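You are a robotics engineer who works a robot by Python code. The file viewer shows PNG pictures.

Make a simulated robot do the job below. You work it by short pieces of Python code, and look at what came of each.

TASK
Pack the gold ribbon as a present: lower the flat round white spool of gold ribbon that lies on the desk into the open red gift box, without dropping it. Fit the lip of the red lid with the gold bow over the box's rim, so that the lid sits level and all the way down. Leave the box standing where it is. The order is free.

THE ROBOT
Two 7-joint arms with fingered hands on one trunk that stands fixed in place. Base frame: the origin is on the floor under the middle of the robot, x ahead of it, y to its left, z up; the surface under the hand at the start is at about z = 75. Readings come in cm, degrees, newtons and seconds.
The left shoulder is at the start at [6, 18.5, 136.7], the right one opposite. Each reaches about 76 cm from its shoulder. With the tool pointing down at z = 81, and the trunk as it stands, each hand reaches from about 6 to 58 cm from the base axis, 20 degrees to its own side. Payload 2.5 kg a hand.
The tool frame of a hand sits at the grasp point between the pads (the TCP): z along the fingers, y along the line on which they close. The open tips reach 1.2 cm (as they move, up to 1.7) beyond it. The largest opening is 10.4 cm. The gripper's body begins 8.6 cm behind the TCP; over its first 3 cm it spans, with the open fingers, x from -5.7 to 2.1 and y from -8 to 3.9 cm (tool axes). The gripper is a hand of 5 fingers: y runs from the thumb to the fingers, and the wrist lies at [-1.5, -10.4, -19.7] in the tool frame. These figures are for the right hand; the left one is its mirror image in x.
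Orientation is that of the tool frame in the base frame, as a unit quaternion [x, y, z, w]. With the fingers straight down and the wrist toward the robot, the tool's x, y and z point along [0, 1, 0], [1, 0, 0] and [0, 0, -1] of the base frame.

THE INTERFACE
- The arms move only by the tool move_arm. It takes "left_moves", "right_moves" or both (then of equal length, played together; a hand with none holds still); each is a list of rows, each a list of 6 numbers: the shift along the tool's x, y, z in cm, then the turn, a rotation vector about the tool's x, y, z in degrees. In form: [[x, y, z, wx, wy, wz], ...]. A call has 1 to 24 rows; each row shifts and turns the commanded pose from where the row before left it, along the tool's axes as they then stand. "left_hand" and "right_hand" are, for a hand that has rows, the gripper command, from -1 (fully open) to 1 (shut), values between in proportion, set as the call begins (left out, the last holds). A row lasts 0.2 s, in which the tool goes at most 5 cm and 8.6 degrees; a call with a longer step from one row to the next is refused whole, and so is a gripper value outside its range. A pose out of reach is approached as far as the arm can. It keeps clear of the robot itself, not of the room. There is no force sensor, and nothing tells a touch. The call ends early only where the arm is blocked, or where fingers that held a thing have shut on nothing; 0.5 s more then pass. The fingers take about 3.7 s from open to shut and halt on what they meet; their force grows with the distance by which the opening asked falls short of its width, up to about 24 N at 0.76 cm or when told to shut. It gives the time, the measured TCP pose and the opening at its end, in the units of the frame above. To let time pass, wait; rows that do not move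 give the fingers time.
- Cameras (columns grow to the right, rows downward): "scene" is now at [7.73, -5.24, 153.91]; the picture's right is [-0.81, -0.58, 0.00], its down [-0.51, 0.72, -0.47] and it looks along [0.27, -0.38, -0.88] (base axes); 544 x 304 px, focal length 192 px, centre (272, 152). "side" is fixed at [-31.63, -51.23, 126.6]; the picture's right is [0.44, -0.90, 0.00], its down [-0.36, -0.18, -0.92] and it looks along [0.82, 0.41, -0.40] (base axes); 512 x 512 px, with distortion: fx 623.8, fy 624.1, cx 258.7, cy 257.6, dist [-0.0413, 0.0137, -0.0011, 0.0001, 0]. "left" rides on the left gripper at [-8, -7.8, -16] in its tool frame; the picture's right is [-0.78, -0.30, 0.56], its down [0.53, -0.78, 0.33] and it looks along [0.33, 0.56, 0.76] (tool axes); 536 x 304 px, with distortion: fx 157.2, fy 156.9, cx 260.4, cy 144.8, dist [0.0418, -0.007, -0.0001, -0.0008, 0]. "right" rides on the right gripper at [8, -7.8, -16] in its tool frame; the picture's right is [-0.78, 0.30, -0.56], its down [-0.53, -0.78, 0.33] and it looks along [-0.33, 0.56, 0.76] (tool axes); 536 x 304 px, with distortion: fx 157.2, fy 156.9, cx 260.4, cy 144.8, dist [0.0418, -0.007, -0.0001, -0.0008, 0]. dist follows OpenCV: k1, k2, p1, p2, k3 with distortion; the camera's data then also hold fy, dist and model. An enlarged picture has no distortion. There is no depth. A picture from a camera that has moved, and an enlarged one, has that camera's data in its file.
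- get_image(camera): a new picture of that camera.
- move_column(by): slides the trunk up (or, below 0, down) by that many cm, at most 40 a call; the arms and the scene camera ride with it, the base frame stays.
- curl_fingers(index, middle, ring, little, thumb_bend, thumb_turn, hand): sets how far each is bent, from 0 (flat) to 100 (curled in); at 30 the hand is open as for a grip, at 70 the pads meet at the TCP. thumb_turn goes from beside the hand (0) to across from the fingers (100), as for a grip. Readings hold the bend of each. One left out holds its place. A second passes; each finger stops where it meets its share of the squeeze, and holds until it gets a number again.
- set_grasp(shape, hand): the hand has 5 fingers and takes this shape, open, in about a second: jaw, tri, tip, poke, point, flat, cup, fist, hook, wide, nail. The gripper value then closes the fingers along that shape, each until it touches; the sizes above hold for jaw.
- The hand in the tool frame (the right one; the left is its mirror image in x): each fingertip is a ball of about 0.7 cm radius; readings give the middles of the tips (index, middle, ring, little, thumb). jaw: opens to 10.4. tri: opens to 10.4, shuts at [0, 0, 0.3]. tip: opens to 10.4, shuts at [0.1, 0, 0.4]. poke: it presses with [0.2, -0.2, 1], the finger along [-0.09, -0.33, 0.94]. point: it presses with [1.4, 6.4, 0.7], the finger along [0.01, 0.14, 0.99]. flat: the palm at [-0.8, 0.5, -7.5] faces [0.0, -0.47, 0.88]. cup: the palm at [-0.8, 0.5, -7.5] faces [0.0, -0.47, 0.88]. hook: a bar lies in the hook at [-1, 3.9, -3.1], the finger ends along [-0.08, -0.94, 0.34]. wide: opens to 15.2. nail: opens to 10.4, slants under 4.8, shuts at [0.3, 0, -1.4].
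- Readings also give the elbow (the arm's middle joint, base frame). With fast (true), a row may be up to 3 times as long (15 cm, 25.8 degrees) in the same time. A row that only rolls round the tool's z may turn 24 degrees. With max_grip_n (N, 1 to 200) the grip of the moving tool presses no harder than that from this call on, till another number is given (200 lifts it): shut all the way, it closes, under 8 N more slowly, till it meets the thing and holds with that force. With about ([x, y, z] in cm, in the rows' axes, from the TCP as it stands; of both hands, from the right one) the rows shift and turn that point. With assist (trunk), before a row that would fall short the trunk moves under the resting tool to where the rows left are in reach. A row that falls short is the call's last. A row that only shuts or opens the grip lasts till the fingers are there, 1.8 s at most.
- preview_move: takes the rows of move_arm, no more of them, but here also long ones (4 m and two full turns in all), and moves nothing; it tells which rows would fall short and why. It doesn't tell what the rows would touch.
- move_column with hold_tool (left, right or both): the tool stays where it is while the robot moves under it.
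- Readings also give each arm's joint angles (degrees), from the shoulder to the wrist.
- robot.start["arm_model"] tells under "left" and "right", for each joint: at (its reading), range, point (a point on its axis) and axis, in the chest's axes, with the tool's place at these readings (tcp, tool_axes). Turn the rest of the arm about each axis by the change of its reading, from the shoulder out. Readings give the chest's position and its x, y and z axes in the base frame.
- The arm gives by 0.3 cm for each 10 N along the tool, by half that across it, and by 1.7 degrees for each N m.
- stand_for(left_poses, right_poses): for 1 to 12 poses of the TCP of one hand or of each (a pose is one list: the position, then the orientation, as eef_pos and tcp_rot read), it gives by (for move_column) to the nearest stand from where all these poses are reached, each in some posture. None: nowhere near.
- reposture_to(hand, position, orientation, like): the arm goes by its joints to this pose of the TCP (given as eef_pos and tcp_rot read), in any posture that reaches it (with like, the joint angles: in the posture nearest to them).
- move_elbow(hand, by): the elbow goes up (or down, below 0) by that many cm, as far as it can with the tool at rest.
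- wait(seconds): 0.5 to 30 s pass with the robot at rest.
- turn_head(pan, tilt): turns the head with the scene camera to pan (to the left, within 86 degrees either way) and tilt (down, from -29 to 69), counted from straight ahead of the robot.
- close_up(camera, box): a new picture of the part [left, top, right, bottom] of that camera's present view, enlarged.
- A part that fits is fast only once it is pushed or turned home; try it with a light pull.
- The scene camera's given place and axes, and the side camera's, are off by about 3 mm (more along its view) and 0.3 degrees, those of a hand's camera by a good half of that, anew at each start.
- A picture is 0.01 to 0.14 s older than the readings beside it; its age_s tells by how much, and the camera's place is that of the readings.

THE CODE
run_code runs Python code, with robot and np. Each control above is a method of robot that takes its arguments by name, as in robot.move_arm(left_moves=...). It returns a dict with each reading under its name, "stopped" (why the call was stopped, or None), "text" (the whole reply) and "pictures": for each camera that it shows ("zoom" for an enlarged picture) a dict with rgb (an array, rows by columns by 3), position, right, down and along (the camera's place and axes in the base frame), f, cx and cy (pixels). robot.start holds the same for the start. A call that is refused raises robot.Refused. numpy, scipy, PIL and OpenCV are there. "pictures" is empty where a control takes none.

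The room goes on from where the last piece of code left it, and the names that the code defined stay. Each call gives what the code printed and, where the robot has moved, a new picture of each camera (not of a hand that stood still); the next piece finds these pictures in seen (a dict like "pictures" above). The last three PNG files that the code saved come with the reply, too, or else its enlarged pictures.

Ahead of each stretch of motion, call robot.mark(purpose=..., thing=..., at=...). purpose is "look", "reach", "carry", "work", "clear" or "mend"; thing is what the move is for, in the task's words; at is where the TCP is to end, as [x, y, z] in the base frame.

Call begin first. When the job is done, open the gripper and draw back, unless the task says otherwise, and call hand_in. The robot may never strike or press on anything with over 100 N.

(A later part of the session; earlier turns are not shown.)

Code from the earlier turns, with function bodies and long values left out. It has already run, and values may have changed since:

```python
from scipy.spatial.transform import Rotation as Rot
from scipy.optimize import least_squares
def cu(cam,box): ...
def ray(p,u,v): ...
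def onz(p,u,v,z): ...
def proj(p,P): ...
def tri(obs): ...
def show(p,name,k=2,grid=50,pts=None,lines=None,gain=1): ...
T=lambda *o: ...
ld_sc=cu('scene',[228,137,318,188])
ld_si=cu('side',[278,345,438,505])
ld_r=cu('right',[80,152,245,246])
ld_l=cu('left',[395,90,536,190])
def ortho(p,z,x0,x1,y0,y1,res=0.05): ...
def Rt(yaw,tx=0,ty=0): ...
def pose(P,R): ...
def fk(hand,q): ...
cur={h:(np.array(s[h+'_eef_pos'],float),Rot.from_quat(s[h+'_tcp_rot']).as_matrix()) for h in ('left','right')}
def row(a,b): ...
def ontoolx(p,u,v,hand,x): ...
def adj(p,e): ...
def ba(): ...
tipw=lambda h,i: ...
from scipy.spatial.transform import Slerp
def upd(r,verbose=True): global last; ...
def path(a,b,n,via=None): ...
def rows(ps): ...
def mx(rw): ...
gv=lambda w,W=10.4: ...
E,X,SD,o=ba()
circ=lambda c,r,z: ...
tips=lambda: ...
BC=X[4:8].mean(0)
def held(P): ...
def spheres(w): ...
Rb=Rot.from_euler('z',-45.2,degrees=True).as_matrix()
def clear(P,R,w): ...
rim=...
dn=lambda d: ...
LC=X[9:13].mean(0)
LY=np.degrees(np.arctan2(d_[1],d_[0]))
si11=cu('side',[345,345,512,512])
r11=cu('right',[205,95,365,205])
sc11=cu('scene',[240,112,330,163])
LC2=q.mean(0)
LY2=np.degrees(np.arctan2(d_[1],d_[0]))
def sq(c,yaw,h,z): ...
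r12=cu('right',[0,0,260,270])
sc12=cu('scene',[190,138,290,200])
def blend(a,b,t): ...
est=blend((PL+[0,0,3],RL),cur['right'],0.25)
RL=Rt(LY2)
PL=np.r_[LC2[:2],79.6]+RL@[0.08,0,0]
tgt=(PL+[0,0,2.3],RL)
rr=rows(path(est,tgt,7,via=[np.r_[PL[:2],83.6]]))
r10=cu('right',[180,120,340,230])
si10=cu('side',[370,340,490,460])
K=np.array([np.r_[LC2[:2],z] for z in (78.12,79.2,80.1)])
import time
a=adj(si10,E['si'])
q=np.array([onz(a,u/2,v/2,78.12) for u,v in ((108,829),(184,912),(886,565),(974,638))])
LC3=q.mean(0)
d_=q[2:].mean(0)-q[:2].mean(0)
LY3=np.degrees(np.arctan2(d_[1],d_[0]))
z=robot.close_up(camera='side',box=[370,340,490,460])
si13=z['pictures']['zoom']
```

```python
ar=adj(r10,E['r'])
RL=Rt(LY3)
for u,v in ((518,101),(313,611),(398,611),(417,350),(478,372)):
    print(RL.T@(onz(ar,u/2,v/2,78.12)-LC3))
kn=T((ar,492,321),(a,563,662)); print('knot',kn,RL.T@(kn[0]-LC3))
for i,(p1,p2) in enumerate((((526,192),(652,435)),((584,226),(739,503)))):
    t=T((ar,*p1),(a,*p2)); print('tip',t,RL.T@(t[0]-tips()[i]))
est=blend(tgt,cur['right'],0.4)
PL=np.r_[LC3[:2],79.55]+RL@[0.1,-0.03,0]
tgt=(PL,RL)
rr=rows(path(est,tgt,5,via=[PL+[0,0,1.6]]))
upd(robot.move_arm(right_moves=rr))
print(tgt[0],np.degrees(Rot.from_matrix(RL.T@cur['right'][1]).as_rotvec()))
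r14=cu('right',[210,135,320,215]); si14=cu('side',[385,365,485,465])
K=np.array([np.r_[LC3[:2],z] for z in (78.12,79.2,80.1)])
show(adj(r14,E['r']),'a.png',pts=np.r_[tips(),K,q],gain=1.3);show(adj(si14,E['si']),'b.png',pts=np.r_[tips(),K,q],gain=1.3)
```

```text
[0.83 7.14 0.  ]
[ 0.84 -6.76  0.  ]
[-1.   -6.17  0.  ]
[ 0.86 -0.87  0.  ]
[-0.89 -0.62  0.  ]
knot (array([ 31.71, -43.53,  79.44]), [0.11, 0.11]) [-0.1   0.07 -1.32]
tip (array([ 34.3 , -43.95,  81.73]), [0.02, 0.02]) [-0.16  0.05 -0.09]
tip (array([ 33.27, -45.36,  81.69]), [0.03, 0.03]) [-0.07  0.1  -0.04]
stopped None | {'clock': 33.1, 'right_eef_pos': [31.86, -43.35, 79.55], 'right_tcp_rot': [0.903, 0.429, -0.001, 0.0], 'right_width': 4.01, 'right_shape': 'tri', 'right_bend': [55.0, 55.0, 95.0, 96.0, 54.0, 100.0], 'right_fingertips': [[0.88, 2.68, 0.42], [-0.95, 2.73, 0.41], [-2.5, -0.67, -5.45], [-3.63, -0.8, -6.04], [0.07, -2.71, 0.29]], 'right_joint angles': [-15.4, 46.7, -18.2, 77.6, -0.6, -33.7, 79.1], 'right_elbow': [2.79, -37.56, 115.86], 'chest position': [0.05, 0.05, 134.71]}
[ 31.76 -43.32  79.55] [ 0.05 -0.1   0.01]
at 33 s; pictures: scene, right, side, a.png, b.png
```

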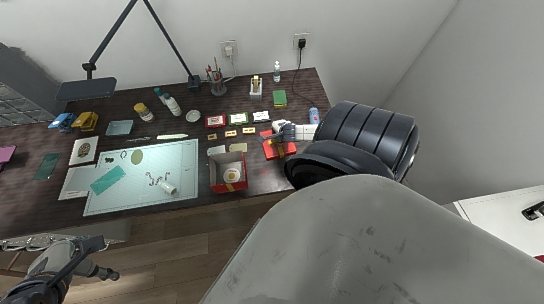

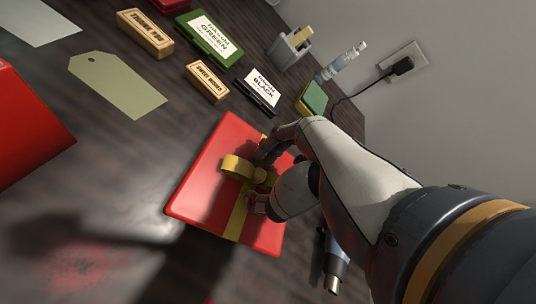

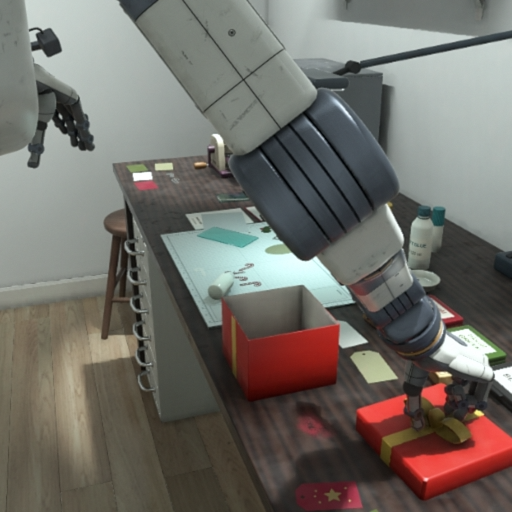

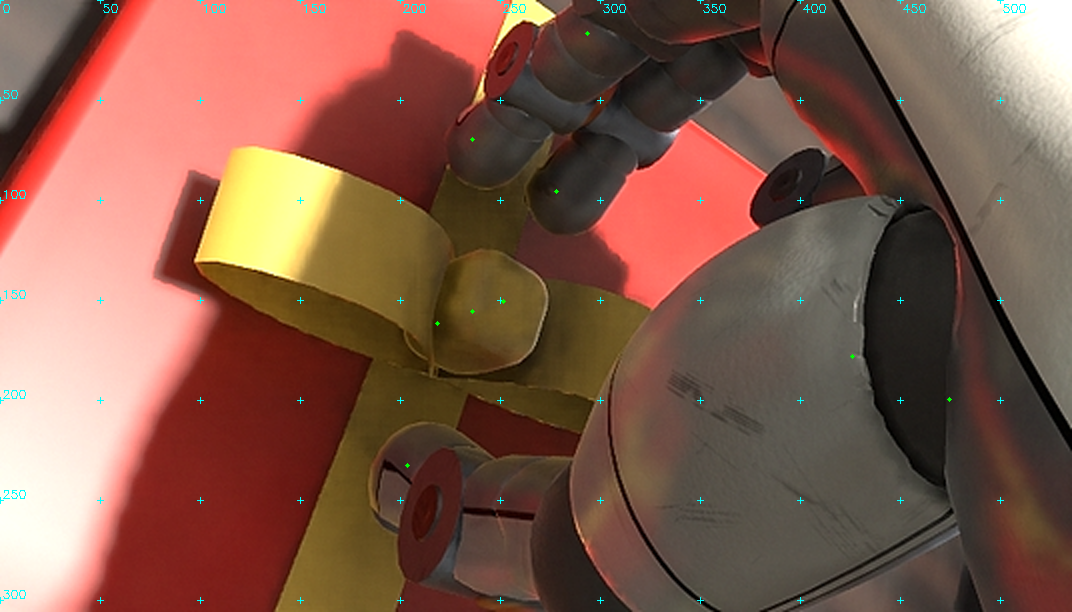

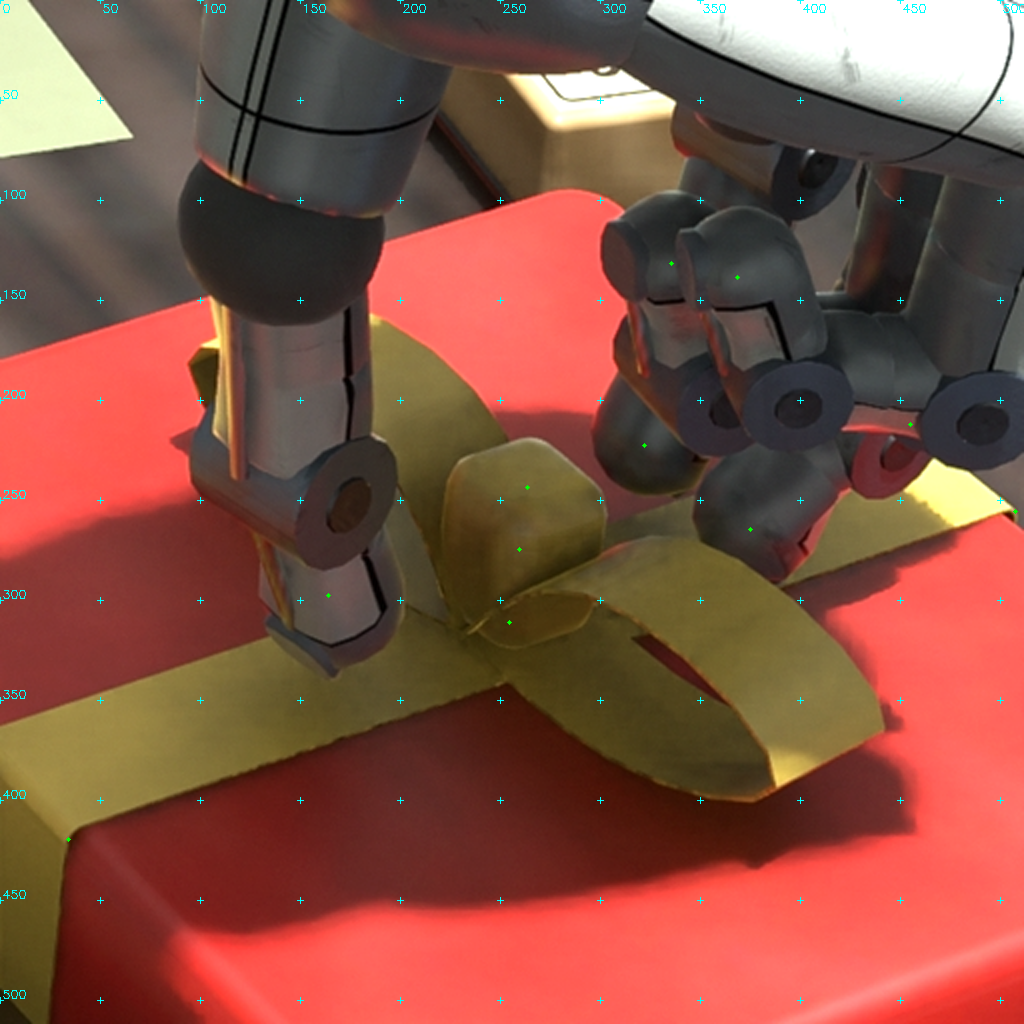

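```python
upd(robot.move_arm(right_moves=[[0]*6],right_hand=1,max_grip_n=10))
r15=cu('right',[210,135,320,215]); si15=cu('side',[345,345,512,512]); r15b=cu('right',[140,100,340,270])
show(adj(r15,E['r']),'a.png',pts=np.r_[tips(),K,q],gain=1.3);show(adj(si15,E['si']),'b.png',pts=q,lines=[sq(LC3,LY3,6.88,75.24),sq(LC3,LY3,6.88,78.06)])
```

```text
stopped None | {'clock': 35.6, 'right_eef_pos': [31.87, -43.34, 79.58], 'right_tcp_rot': [0.904, 0.428, 0.0, -0.001], 'right_width': 1.06, 'right_shape': 'tri', 'right_bend': [69.0, 69.0, 99.0, 100.0, 62.0, 100.0], 'right_fingertips': [[0.81, 0.91, 0.35], [-0.93, 0.83, 0.32], [-2.58, -0.71, -6.15], [-3.58, -0.78, -6.64], [0.05, -1.82, 0.24]], 'right_joint angles': [-15.4, 46.7, -18.1, 77.7, -0.6, -33.7, 79.1], 'right_elbow': [2.79, -37.56, 115.86], 'chest position': [0.05, 0.05, 134.71]}
at 36 s; pictures: scene, right, side, a.png, b.png
```

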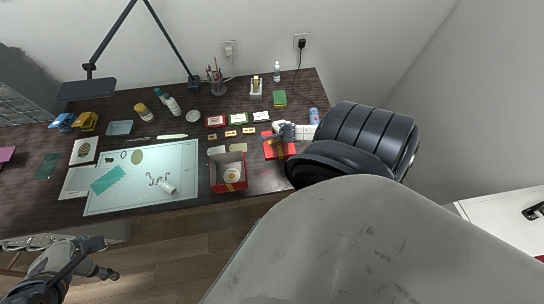

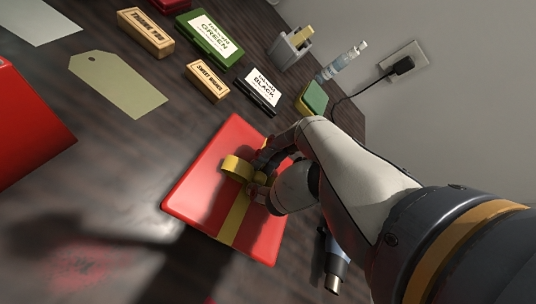

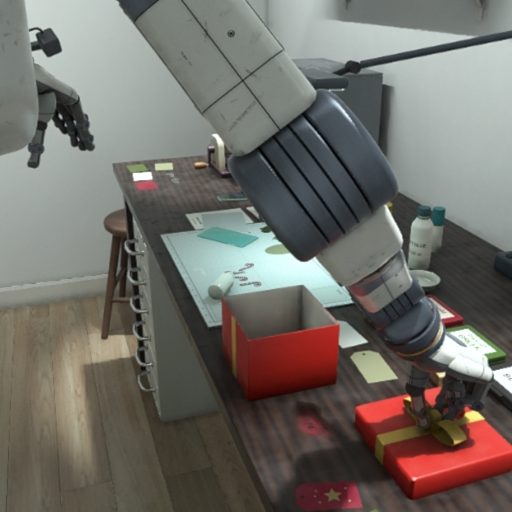

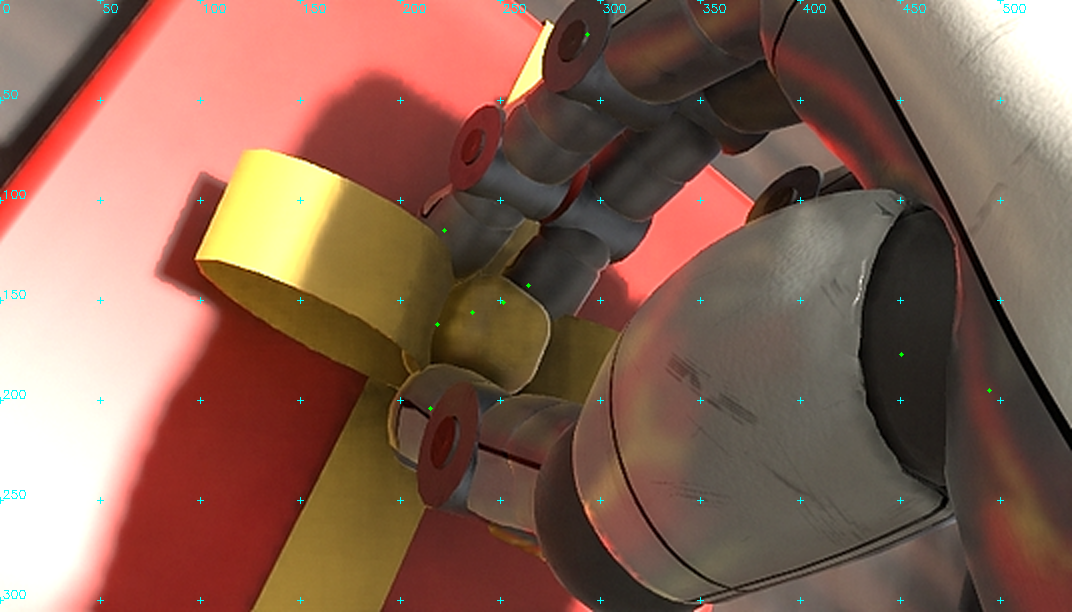

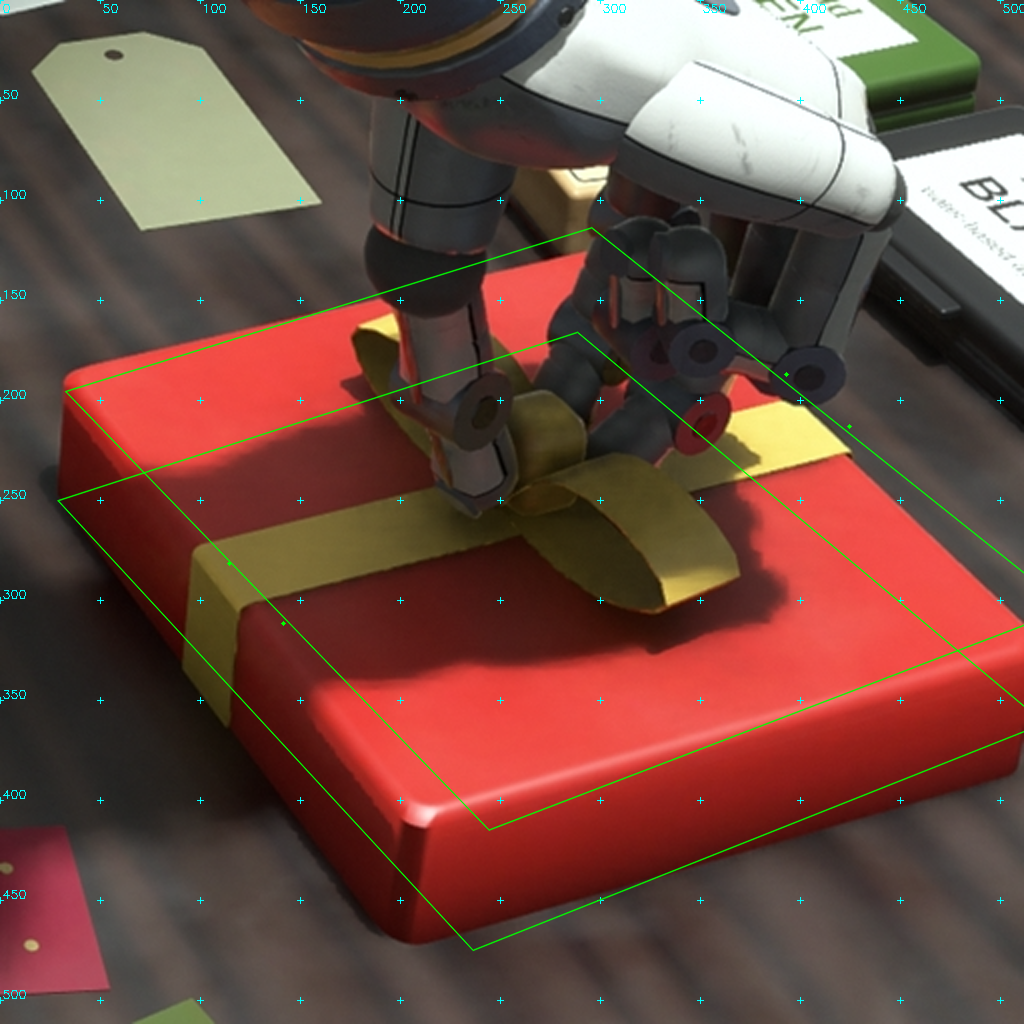

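```python
a=adj(si15,E['si'])
q=np.array([onz(a,u/2,v/2,78.12) for u,v in ((194,548),(241,609),(800,403),(853,455))]); print(q)
d_=q[3]-q[1]; print(np.degrees(np.arctan2(d_[1],d_[0])),(q[0]+q[3])/2)
lid_grasp=cur['right']
robot.mark(purpose='carry',thing='red lid with the gold bow',at=[39.2,-19.5,86.6])
upd(robot.move_arm(right_moves=[[0,0,-0.4,0,0,0],[0,0,-0.8,0,0,0],[0,0,-1.0,0,0,0],[0,0,-0.8,0,0,0]]))
tgt=(tgt[0]+[0,0,3],tgt[1])
r16=cu('right',[210,135,320,215]); si16=cu('side',[345,320,512,487]); r16b=cu('right',[140,100,340,270])
show(r15b,'a.png');show(r16b,'b.png');show(si16,'c.png')
```

```text
[[ 27.05 -37.56  78.12]
 [ 25.72 -38.87  78.12]
 [ 36.9  -47.53  78.12]
 [ 35.62 -48.75  78.12]]
-44.95230359569756 [ 31.33 -43.16  78.12]
stopped None | {'clock': 36.8, 'right_eef_pos': [31.76, -43.33, 82.53], 'right_tcp_rot': [0.904, 0.428, -0.001, 0.001], 'right_width': 1.03, 'right_shape': 'tri', 'right_bend': [69.0, 69.0, 100.0, 100.0, 62.0, 100.0], 'right_fingertips': [[0.79, 0.97, 0.4], [-0.79, 0.74, 0.45], [-2.53, -0.42, -6.55], [-3.68, -0.55, -7.09], [-0.04, -1.92, 0.27]], 'right_joint angles': [-20.0, 51.6, -15.4, 86.5, 2.8, -38.3, 79.7], 'right_elbow': [1.67, -39.52, 117.82], 'chest position': [0.05, 0.05, 134.71]}
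at 37 s; pictures: scene, right, side, a.png, b.png, c.png
```

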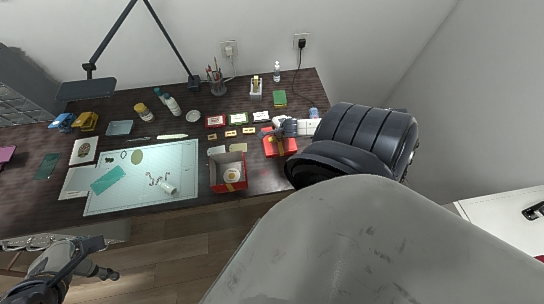

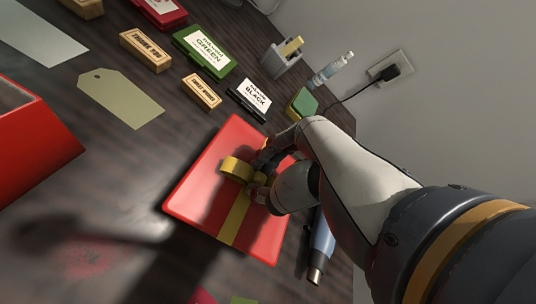

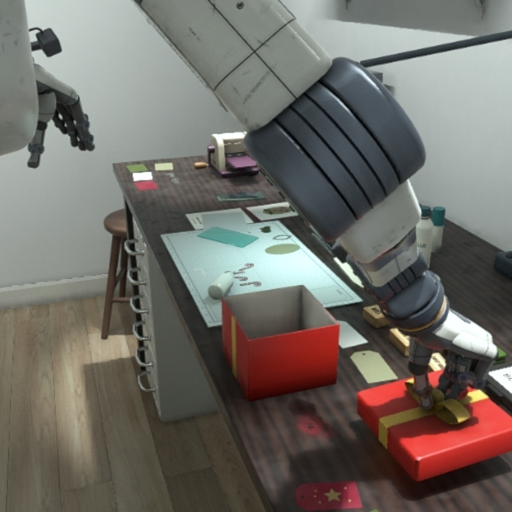

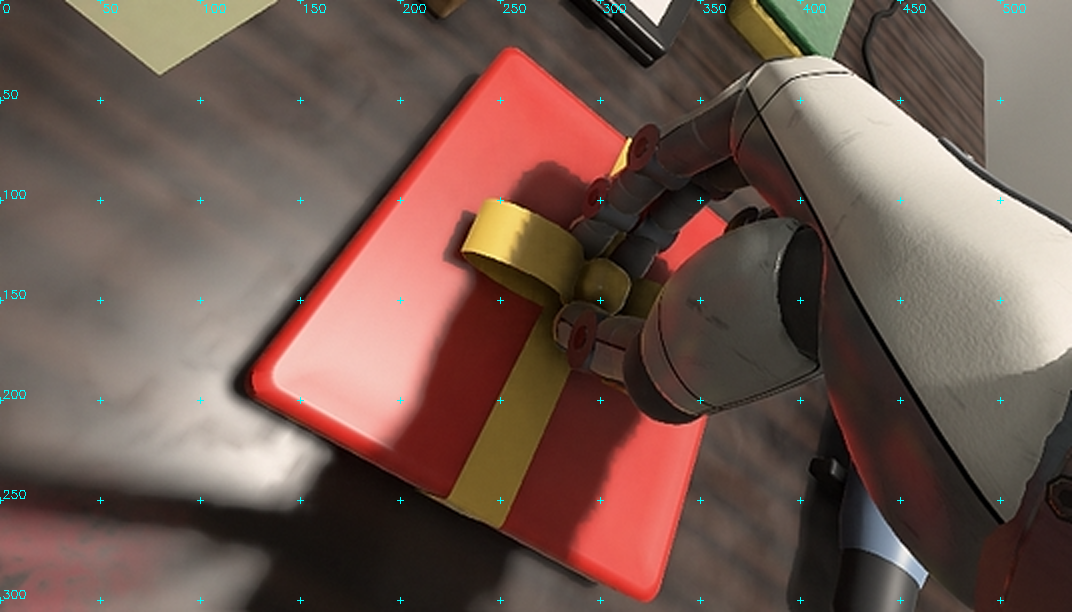

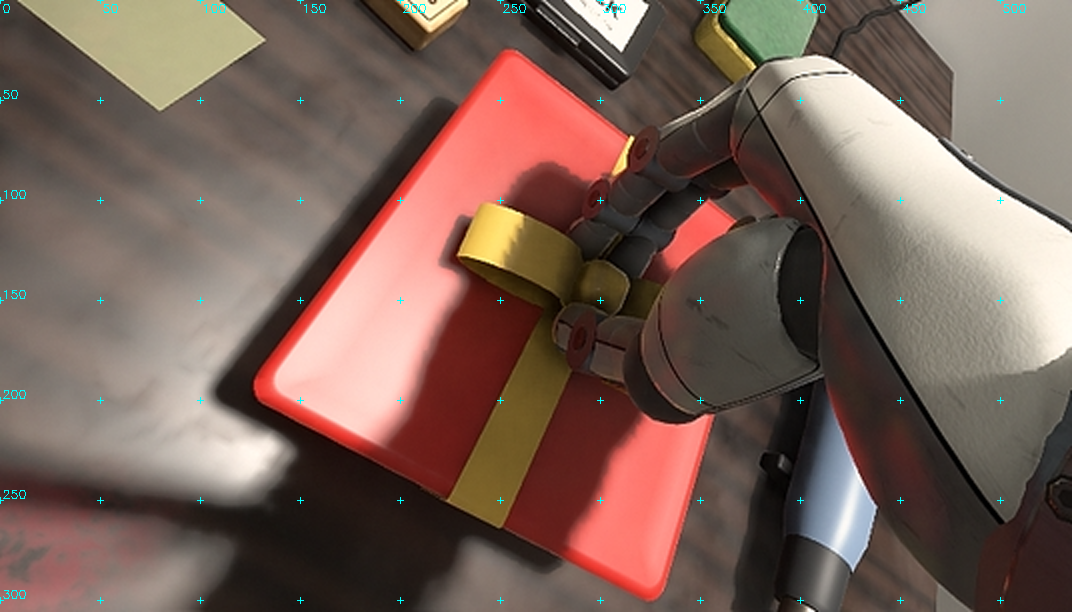

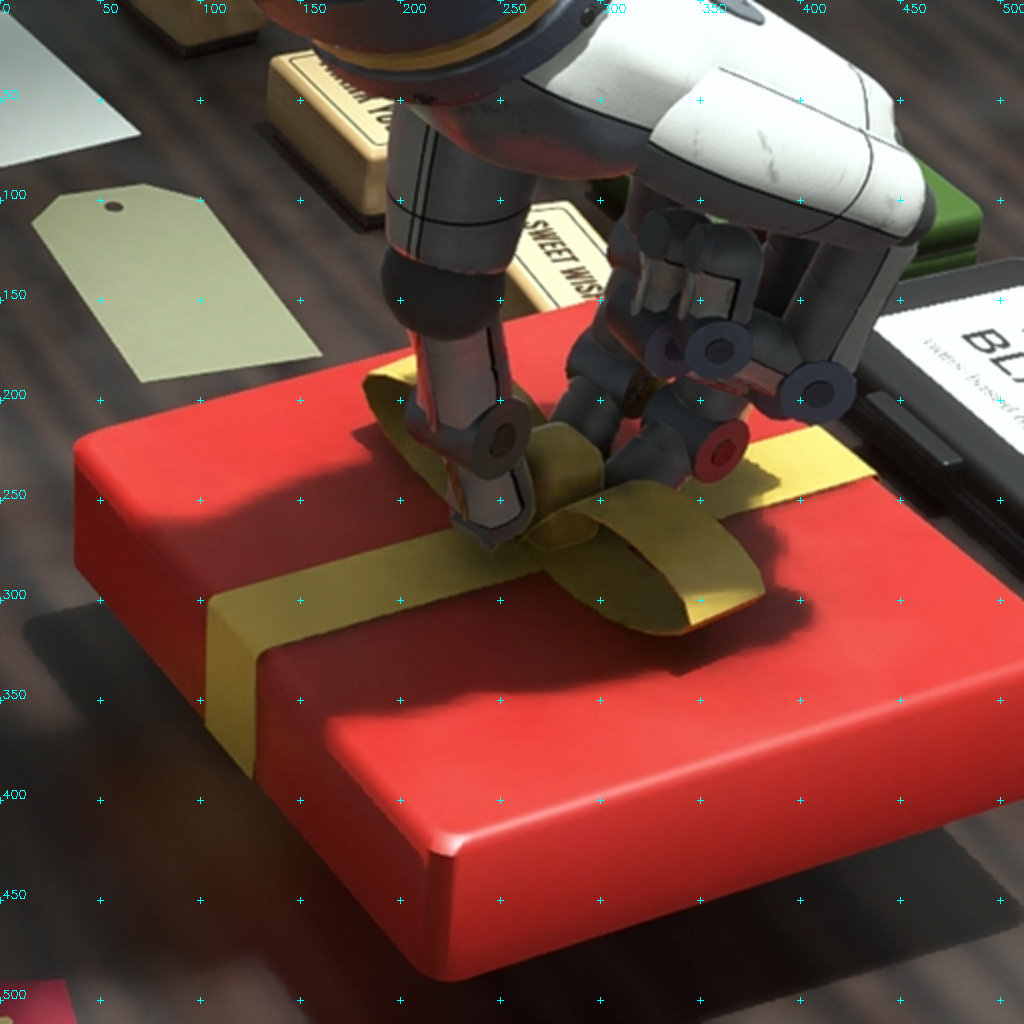

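```python
from scipy.spatial import ConvexHull
from scipy.ndimage import map_coordinates
def lidpts(h,H,r):
    P=[]
    for sx in (1,-1):
        for sy in (1,-1):
            for az in np.linspace(0,np.pi/2,5):
                for el in np.linspace(0,np.pi/2,5):
                    P.append([sx*(h-r+r*np.cos(az)*np.cos(el)),sy*(h-r+r*np.sin(az)*np.cos(el)),H-r+r*np.sin(el)])
                P.append([sx*(h-r+r*np.cos(az)),sy*(h-r+r*np.sin(az)),0])
    return np.array(P)
def Tm(x): return np.array(x[:3]),Rot.from_euler('ZYX',[x[5],x[4],x[3]],degrees=True).as_matrix()
def W(x,P): t,R=Tm(x); return np.atleast_2d(P)@R.T+t
def redness(p):
    im=p['rgb'].astype(float); return (im[...,0]-np.maximum(im[...,1],im[...,2]))/(im[...,0]+25)
def edgepts(p,x,shape,rng=8,step=5):
    uv=proj(p,W(x,lidpts(*shape))); hull=ConvexHull(uv); V=uv[hull.vertices]; rd=redness(p); im=p['rgb'].astype(float); out=[]
    ts=np.arange(-rng,rng+.01,0.25)
    for A,B_ in zip(V,np.roll(V,-1,0)):
        L=np.linalg.norm(B_-A)
        if L<12: continue
        d=(B_-A)/L; n=np.array([d[1],-d[0]])
        for t in np.arange(3,L-2,step):
            c=A+d*t; S_=c+ts[:,None]*n-0.5
            if S_.min()<1 or S_[:,0].max()>rd.shape[1]-2 or S_[:,1].max()>rd.shape[0]-2: continue
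            v=map_coordinates(rd,[S_[:,1],S_[:,0]],order=1)
            if v[:6].min()<0.3 or v[-6:].max()>0.2: continue
            col=np.stack([map_coordinates(im[...,k],[S_[:,1],S_[:,0]],order=1) for k in range(3)],1)
            if col[-4,0]>col[-4,2]*1.6+10: continue
            i=np.where(v>(v[:6].mean()+v[-6:].mean())/2)[0][-1]
            dv=col[:,0]-col[:,1]; lo,hi=max(i-10,0),min(i+10,len(ts)-1)
            mid=(dv[lo]+dv[hi])/2; j=lo+np.where(dv[lo:hi]>=mid)[0][-1] if dv[lo]>dv[hi] else None
            if j is None: continue
            out.append(c+n*(ts[j]+0.25*(dv[j]-mid)/max(dv[j]-dv[j+1],1e-6)))
    return np.array(out).reshape(-1,2)
def silres(p,x,shape,e):
    if len(e)==0: return np.zeros(0)
    uv=proj(p,W(x,lidpts(*shape))); eq=ConvexHull(uv).equations
    return (e@eq[:,:2].T+eq[:,2]).max(1)*np.linalg.norm(x[:3]-p['position'])/p['f']
# calibrate shape on the first views
pics=[adj(ld_sc,E['sc']),adj(ld_si,E['si']),adj(ld_r,E['r']),adj(ld_l,E['l'])]
x0=np.r_[LC[:2],75.24,0,0,LY]; shape=[6.88,2.82,0.35]
for it in range(2):
    es=[edgepts(p,x0,shape) for p in pics]
    o=least_squares(lambda z:np.concatenate([silres(p,z[:6],z[6:],e) for p,e in zip(pics,es)])/0.02,np.r_[x0,shape],loss='cauchy',diff_step=None)
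    x0,shape=o.x[:6],o.x[6:]; print(x0,shape,[len(e) for e in es],np.median(np.abs(o.fun))*0.02)
t,R=Tm(x0); print((X[9:13]-t)@R)
KP={'NL':[-6.95,.91,2.87],'NR':[-6.95,-.91,2.87],'FL':[6.95,.91,2.87],'FR':[6.95,-.91,2.87],'NLb':[-6.95,.91,0],'NRb':[-6.95,-.91,0]}
def fitlid(pics,x,kps=(),rngs=(20,10,6),wt=None):
    wt=wt or [1]*len(pics)
    def kres(z): return np.concatenate([(proj(p,W(z,KP[k]))[0]-[u/2,v/2])*np.linalg.norm(z[:3]-p['position'])/p['f'] for p,k,u,v in kps]) if kps else np.zeros(0)
    if kps: x=least_squares(kres,x).x; print('kp',x,np.abs(kres(x)).max())
    for rng in rngs:
        es=[edgepts(p,x,shape,rng) for p in pics]
        o=least_squares(lambda z:np.concatenate([w*silres(p,z,shape,e) for p,e,w in zip(pics,es,wt)]+[kres(z)])/0.03,x,loss='cauchy'); x=o.x
    print('fit',x,[len(e) for e in es],[round(float(np.median(np.abs(silres(p,x,shape,e)))),3) for p,e in zip(pics,es) if len(e)])
    return x
def outline(p,x):
    P=W(x,lidpts(*shape)); v=ConvexHull(proj(p,P)).vertices; return P[np.r_[v,v[0]]]
a=adj(si16,E['si']); b=adj(r16b,E['r']); sc16=adj(cu('scene',[240,115,330,166]),E['sc'])
kps=[(a,'NL',209,598),(a,'NR',258,655),(a,'FL',819,425),(a,'FR',878,476),(a,'NRb',254,780),(a,'NLb',205,717),(b,'NL',447,499),(b,'NR',502,527)]
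x1=fitlid([a,b,sc16],np.r_[31.3,-43.1,78.2,0,0,-45],kps,rngs=(10,6))
xr=fitlid([b],x1,rngs=(6,6)); xs=fitlid([a,sc16],x1,kps[:6],rngs=(6,6))
xr0=fitlid([adj(r15b,E['r'])],np.r_[31.3,-43.15,75.24,0,0,-45],rngs=(10,6))
show(a,'a.png',lines=[outline(a,x1)]);show(b,'b.png',lines=[outline(b,x1)]);show(sc16,'c.png',lines=[outline(sc16,x1)])
```

```text
[ 29.66 -33.98  75.15  -0.26   0.38 -45.28] [6.97 3.17 0.54] [114, 118, 144, 141] 0.012448984836167791
[ 29.67 -33.98  75.14  -0.25   0.24 -45.3 ] [6.98 3.18 0.57] [111, 138, 143, 140] 0.013008819472880611
[[-7.    0.89  2.93]
 [-6.98 -0.91  2.96]
 [ 6.96  0.92  3.02]
 [ 6.97 -0.92  3.  ]]
kp [ 31.13 -43.37  78.32  -0.61  -2.33 -44.14] 0.07181546399287338
fit [ 31.22 -43.43  78.08  -2.9   -2.07 -44.33] [121, 92, 61] [0.009, 0.196, 0.017]
fit [ 31.06 -43.61  78.06  -2.93  -2.45 -44.37] [90] [0.005]
kp [ 30.82 -43.4   78.54  -0.87  -2.22 -44.06] 0.049694361465188526
fit [ 31.2  -43.37  78.15  -2.06  -2.36 -44.37] [79, 42] [0.008, 0.014]
fit [ 31.32 -43.37  75.08   0.06  -0.04 -45.03] [105] [0.006]
at 37 s; pictures: a.png, b.png, c.png
```

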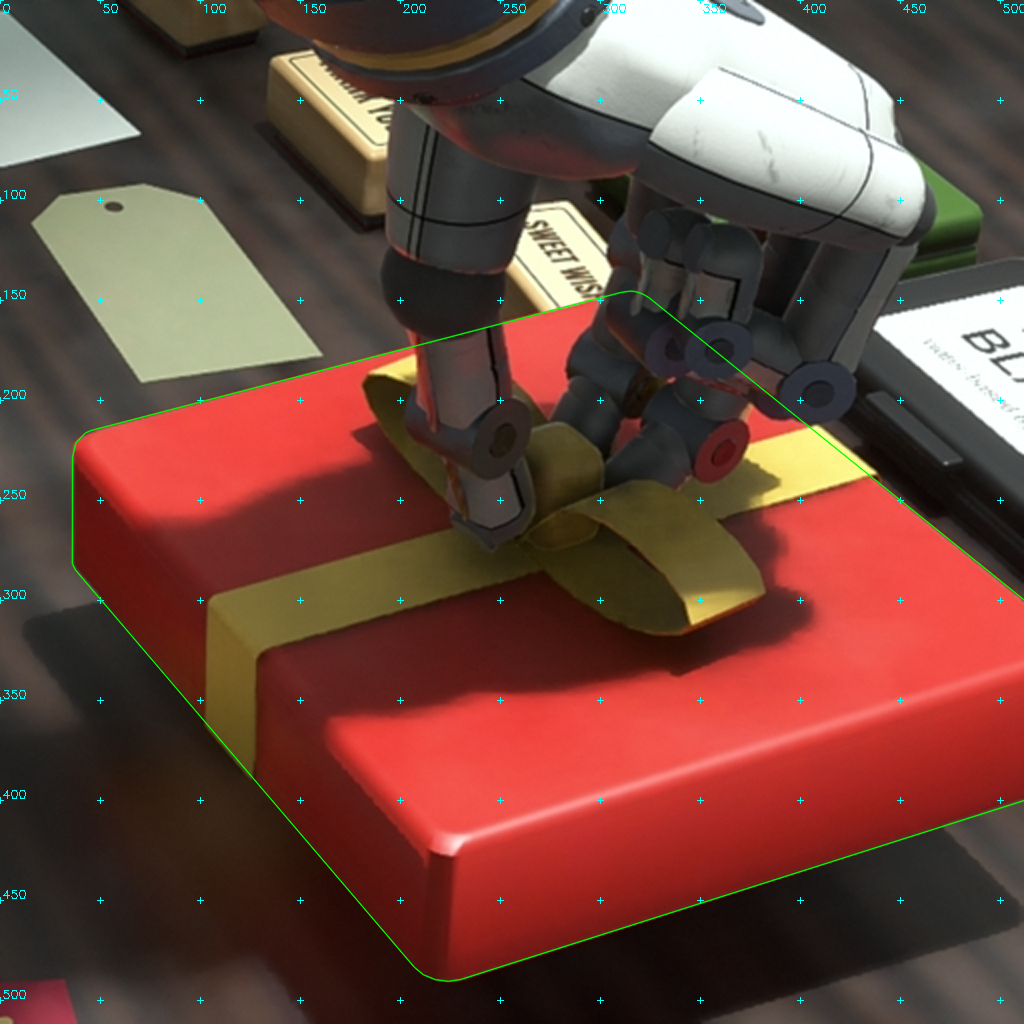

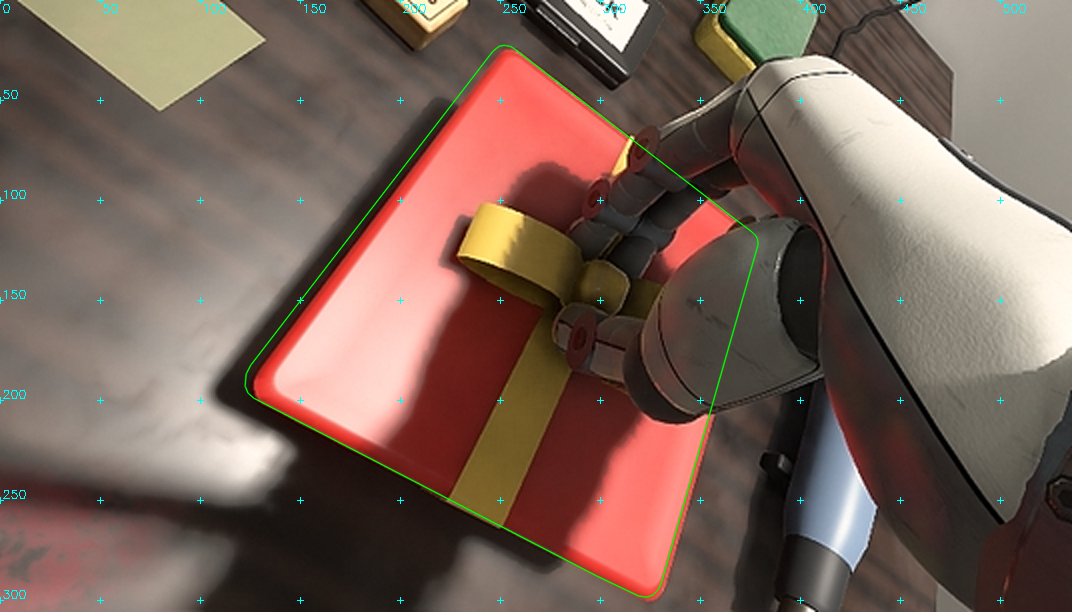

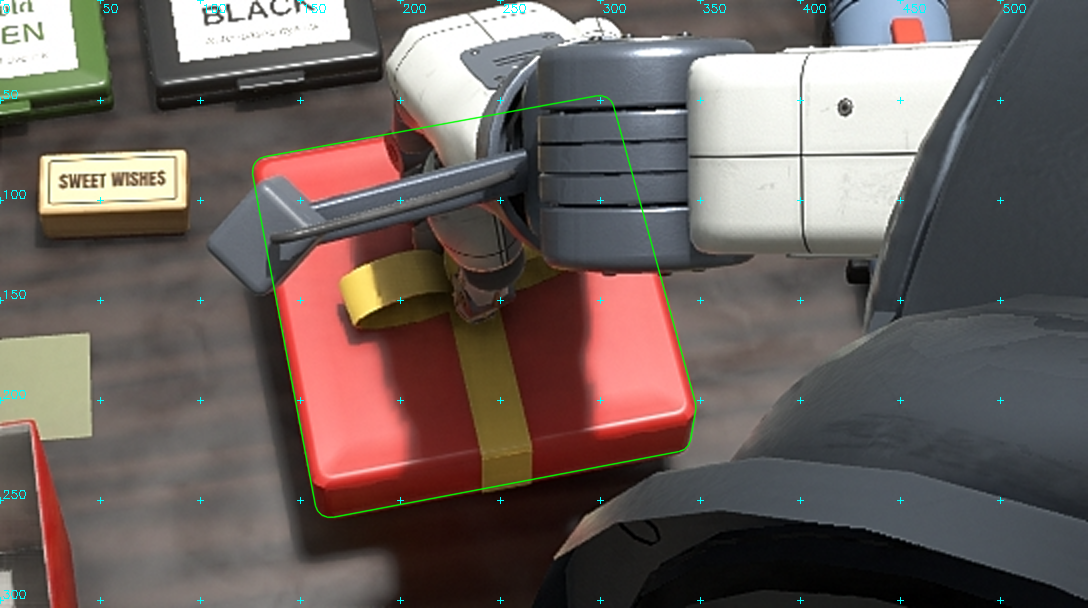

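```python
def lidpts(h,H,r,rc):
    P=[]
    for sx in (1,-1):
        for sy in (1,-1):
            for az in np.linspace(0,np.pi/2,5):
                for el in np.linspace(0,np.pi/2,5):
                    k=rc-r+r*np.cos(el)
                    P.append([sx*(h-rc+k*np.cos(az)),sy*(h-rc+k*np.sin(az)),H-r+r*np.sin(el)])
                P.append([sx*(h-rc+rc*np.cos(az)),sy*(h-rc+rc*np.sin(az)),0])
    return np.array(P)
shape=np.array([6.95,2.95,0.25,0.5])
for it in range(2):
    es=[edgepts(p,x0,shape) for p in pics]
    o=least_squares(lambda z:np.r_[np.concatenate([silres(p,z[:6],z[6:],e) for p,e in zip(pics,es)])/0.02,np.repeat([z[3]/.05,z[4]/.05,(z[2]+z[7]-78.1)/0.1],30)],np.r_[x0[:3],0,0,x0[5],shape],loss='soft_l1')
    x0,shape=o.x[:6],o.x[6:]
print(x0,shape,np.median(np.abs(o.fun))*0.02)
hk=78.12-x0[2]
KP={'NL':[-6.98,.91,hk],'NR':[-6.98,-.91,hk],'FL':[6.98,.91,hk],'FR':[6.98,-.91,hk],'NLb':[-6.98,.91,0],'NRb':[-6.98,-.91,0]}
xs=fitlid([a,sc16],x1,kps[:6],rngs=(8,6)); xr=fitlid([b],x1,rngs=(8,6))
BY=-45.28
est=blend(tgt,cur['right'],0.3)
def handfor(xnow,xgoal,hand):
    t,R=Tm(xnow); t2,R2=Tm(xgoal); D=R2@R.T
    return (t2+D@(hand[0]-t),D@hand[1])
xn=xs.copy(); xn[3:]=(xs[3:]+xr[3:])/2
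t2=handfor(xn,[BC[0],BC[1],85.8,0,0,BY],est); print(t2[0])
ps=path(est,t2,18,via=[est[0]+[0,0,12],t2[0]+[0,0,3]])
for p_ in ps:
    t,R=Tm(xn); D=p_[1]@est[1].T; P=(W(xn,lidpts(*shape))-est[0])@D.T+p_[0]; Q=(P-BC)@Rb
    print(round(-Q[:,1].max()-6.5,1),round(Q[:,2].min(),1),end=' | ')
rr=rows(ps); print(mx(rr)); print(robot.preview_move(right_moves=rr+[[0,0,4,0,0,0]])['text'])
```

```text
[ 29.68 -33.98  75.13  -0.    -0.   -45.28] [6.97 2.99 0.31 0.58] 0.008338148772995733
kp [ 31.64 -43.28  77.87   0.19  -2.7  -44.6 ] 0.04208434535803174
fit [ 31.23 -43.42  78.1   -2.51  -2.44 -44.41] [120, 59] [0.007, 0.007]
fit [ 31.06 -43.59  78.09  -2.85  -2.37 -44.38] [87] [0.005]
[ 39.46 -19.39  90.24]
8.9 -7.4 | 8.8 -6.5 | 8.6 -5.3 | 8.2 -3.9 | 7.3 -2.5 | 6.1 -1.1 | 4.4 0.1 | 2.4 1.1 | 0.1 1.9 | -2.3 2.4 | -4.7 2.7 | -7.0 2.8 | -9.1 2.7 | -10.7 2.4 | -11.9 2.1 | -12.8 1.8 | -13.2 1.4 | -13.4 1.2 | -13.5 0.9 | (np.float64(2.788487959104241), np.float64(0.27132929341070966))
every row is in reach
right fingertips at the last pose, as now bent (base frame): [[40.7, -19.1, 85.9], [39.6, -20.3, 85.8], [37.5, -21.2, 92.7], [36.7, -22.1, 93.1], [38.0, -18.0, 86.0]]
at 37 s; pictures: scene, side
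```

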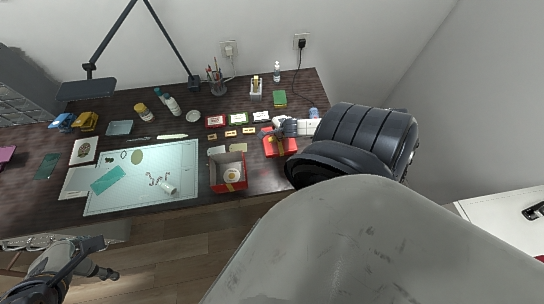

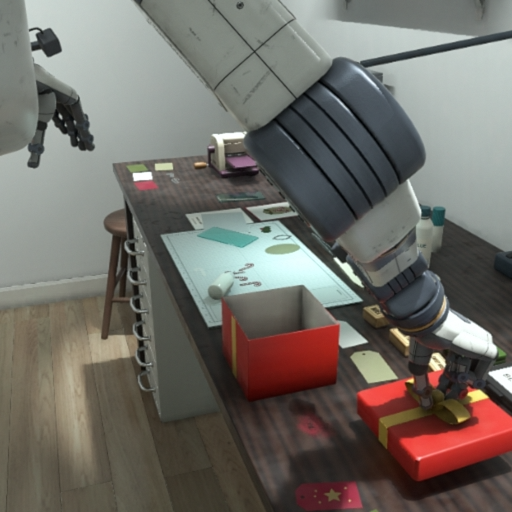

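```python
SCB=[180,135,300,203]; LB=[400,0,536,160]; SIB=[200,245,360,405]; RB=[140,100,340,270]
ref_sc=cu('scene',SCB); ref_l=cu('left',LB); ref_si=cu('side',SIB)
robot.mark(purpose='carry',thing='red lid with the gold bow',at=[39.5,-19.4,86.6])
upd(robot.move_arm(right_moves=rr)); tgt=t2
def look():
    global v_sc,v_l,v_si,v_r
    v_sc=adj(cu('scene',SCB),E['sc']); v_l=adj(cu('left',LB),E['l']); v_si=adj(cu('side',SIB),E['si']); v_r=adj(cu('right',RB),E['r'])
look()
xg=np.array([BC[0],BC[1],85.8,0,0,BY])
xr=fitlid([v_r],xg); xa=fitlid([v_si,v_sc,v_l],xr,rngs=(12,8,6))
show(v_si,'a.png',lines=[outline(v_si,xa),rim]);show(v_sc,'b.png',lines=[outline(v_sc,xa),rim]);show(v_l,'c.png',lines=[outline(v_l,xa),rim])
```

```text
stopped None | {'clock': 40.7, 'right_eef_pos': [39.53, -19.45, 90.12], 'right_tcp_rot': [0.906, 0.422, 0.016, -0.029], 'right_width': 1.05, 'right_shape': 'tri', 'right_bend': [69.0, 69.0, 100.0, 100.0, 62.0, 100.0], 'right_fingertips': [[0.79, 0.97, 0.4], [-0.89, 0.8, 0.49], [-2.53, -0.42, -6.55], [-3.68, -0.55, -7.09], [-0.04, -1.92, 0.27]], 'right_joint angles': [4.0, 28.7, -34.0, 107.2, -7.5, -83.3, 79.7], 'right_elbow': [9.03, -30.62, 110.52], 'chest position': [0.01, 0.08, 134.52]}
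fit [ 39.05 -19.31  85.86  -0.1    0.1  -45.35] [109] [0.007]
fit [ 39.04 -19.35  86.01  -0.28   0.14 -45.48] [111, 36, 22] [0.008, 0.008, 0.119]
at 41 s; pictures: scene, right, side, a.png, b.png, c.png
```

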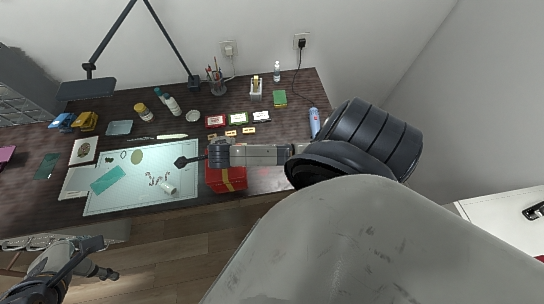

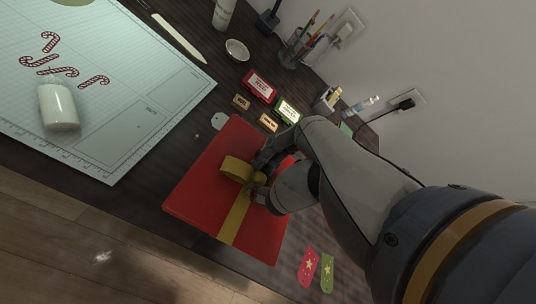

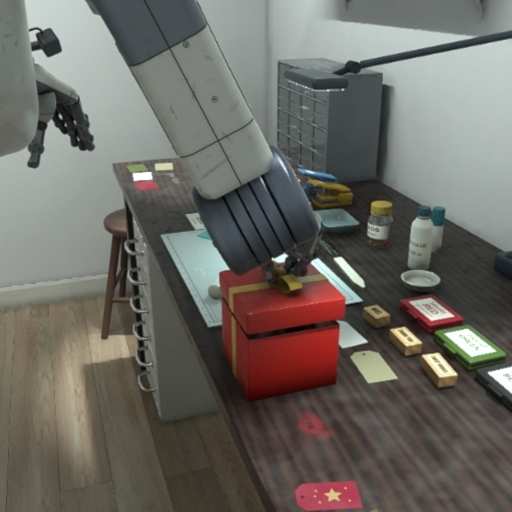

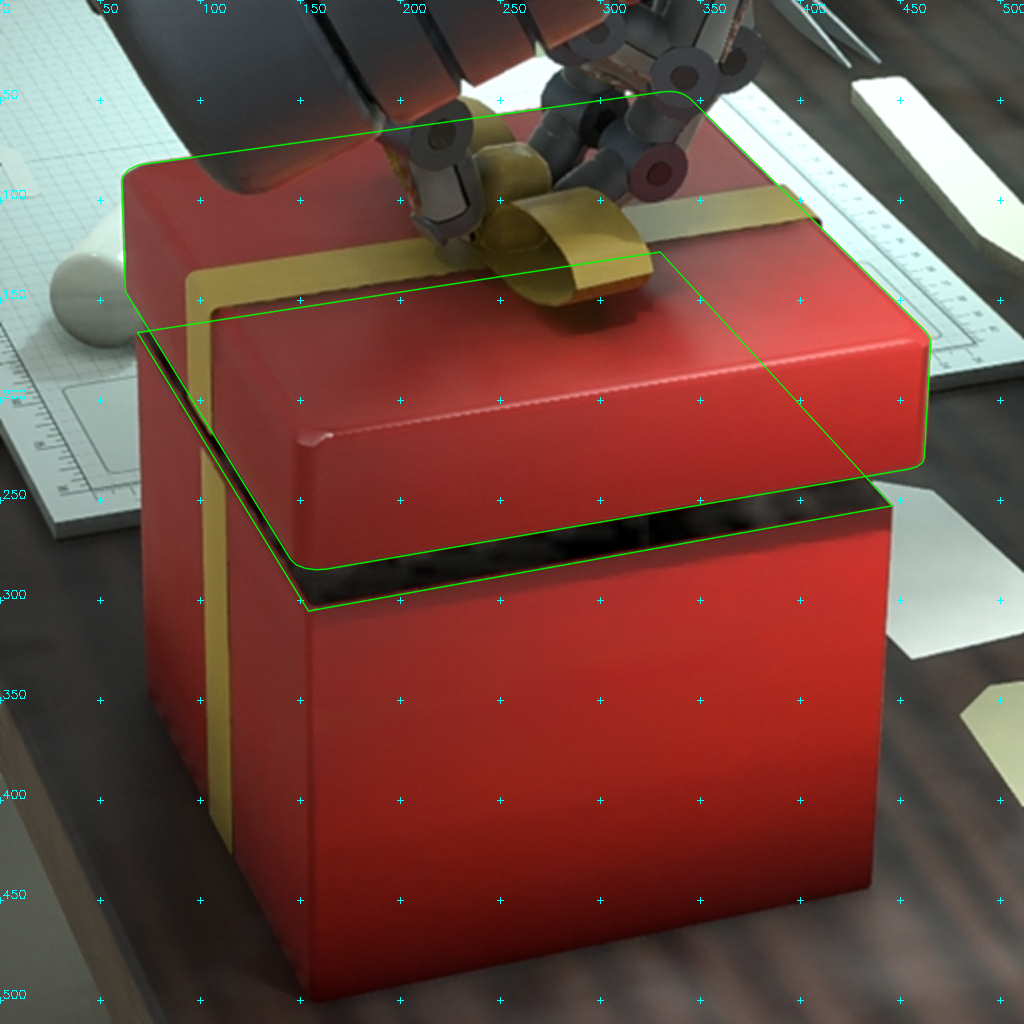

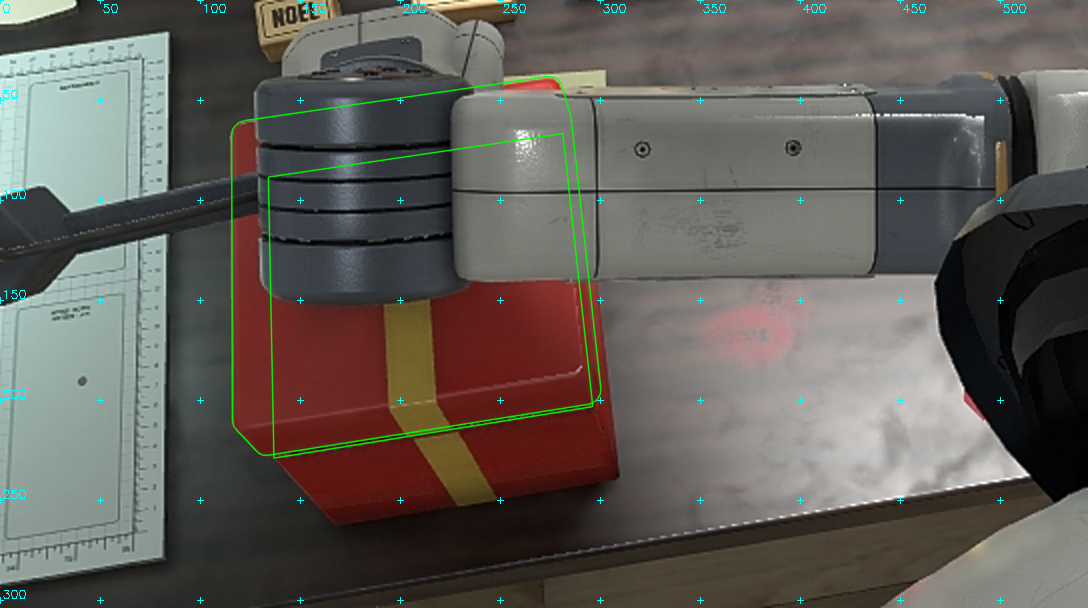

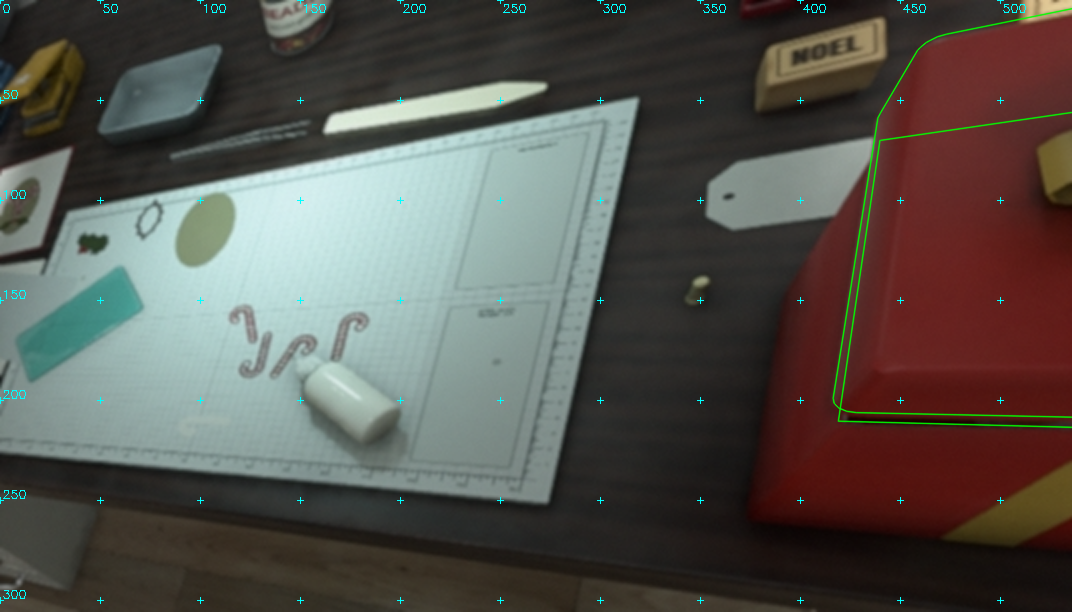

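```python
xn=xa.copy(); xn[3:]=(xa[3:]+xr[3:])/2
t3=handfor(xn,[BC[0],BC[1],85.5,0,0,BY],tgt); t4=(t3[0]-[0,0,1.35],t3[1])
ps=path(tgt,t3,2)+path(t3,t4,4)[1:]
upd(robot.move_arm(right_moves=rows(ps))); tgt=t4
look()
xg=np.array([BC[0],BC[1],84.15,0,0,BY])
xr=fitlid([v_r],xg); xa=fitlid([v_si,v_sc],xg,rngs=(8,6))
show(v_si,'a.png',lines=[outline(v_si,xg)]);show(v_sc,'b.png',lines=[outline(v_sc,xg)])
```

```text
stopped None | {'clock': 42.4, 'right_eef_pos': [39.53, -19.28, 88.78], 'right_tcp_rot': [0.905, 0.424, 0.018, -0.028], 'right_width': 1.01, 'right_shape': 'tri', 'right_bend': [70.0, 69.0, 100.0, 100.0, 62.0, 100.0], 'right_fingertips': [[0.9, 0.77, 0.31], [-0.89, 0.8, 0.49], [-2.53, -0.42, -6.55], [-3.68, -0.55, -7.09], [-0.13, -1.81, 0.28]], 'right_joint angles': [4.1, 28.5, -35.7, 104.1, -8.5, -80.4, 81.8], 'right_elbow': [9.05, -31.01, 110.4], 'chest position': [-0.15, -0.03, 134.6]}
fit [ 38.96 -19.21  84.59   0.24   0.17 -43.3 ] [109] [0.007]
fit [ 39.01 -19.2   84.7   -0.02   0.23 -43.34] [75, 41] [0.006, 0.016]
at 42 s; pictures: scene, right, side, a.png, b.png
```

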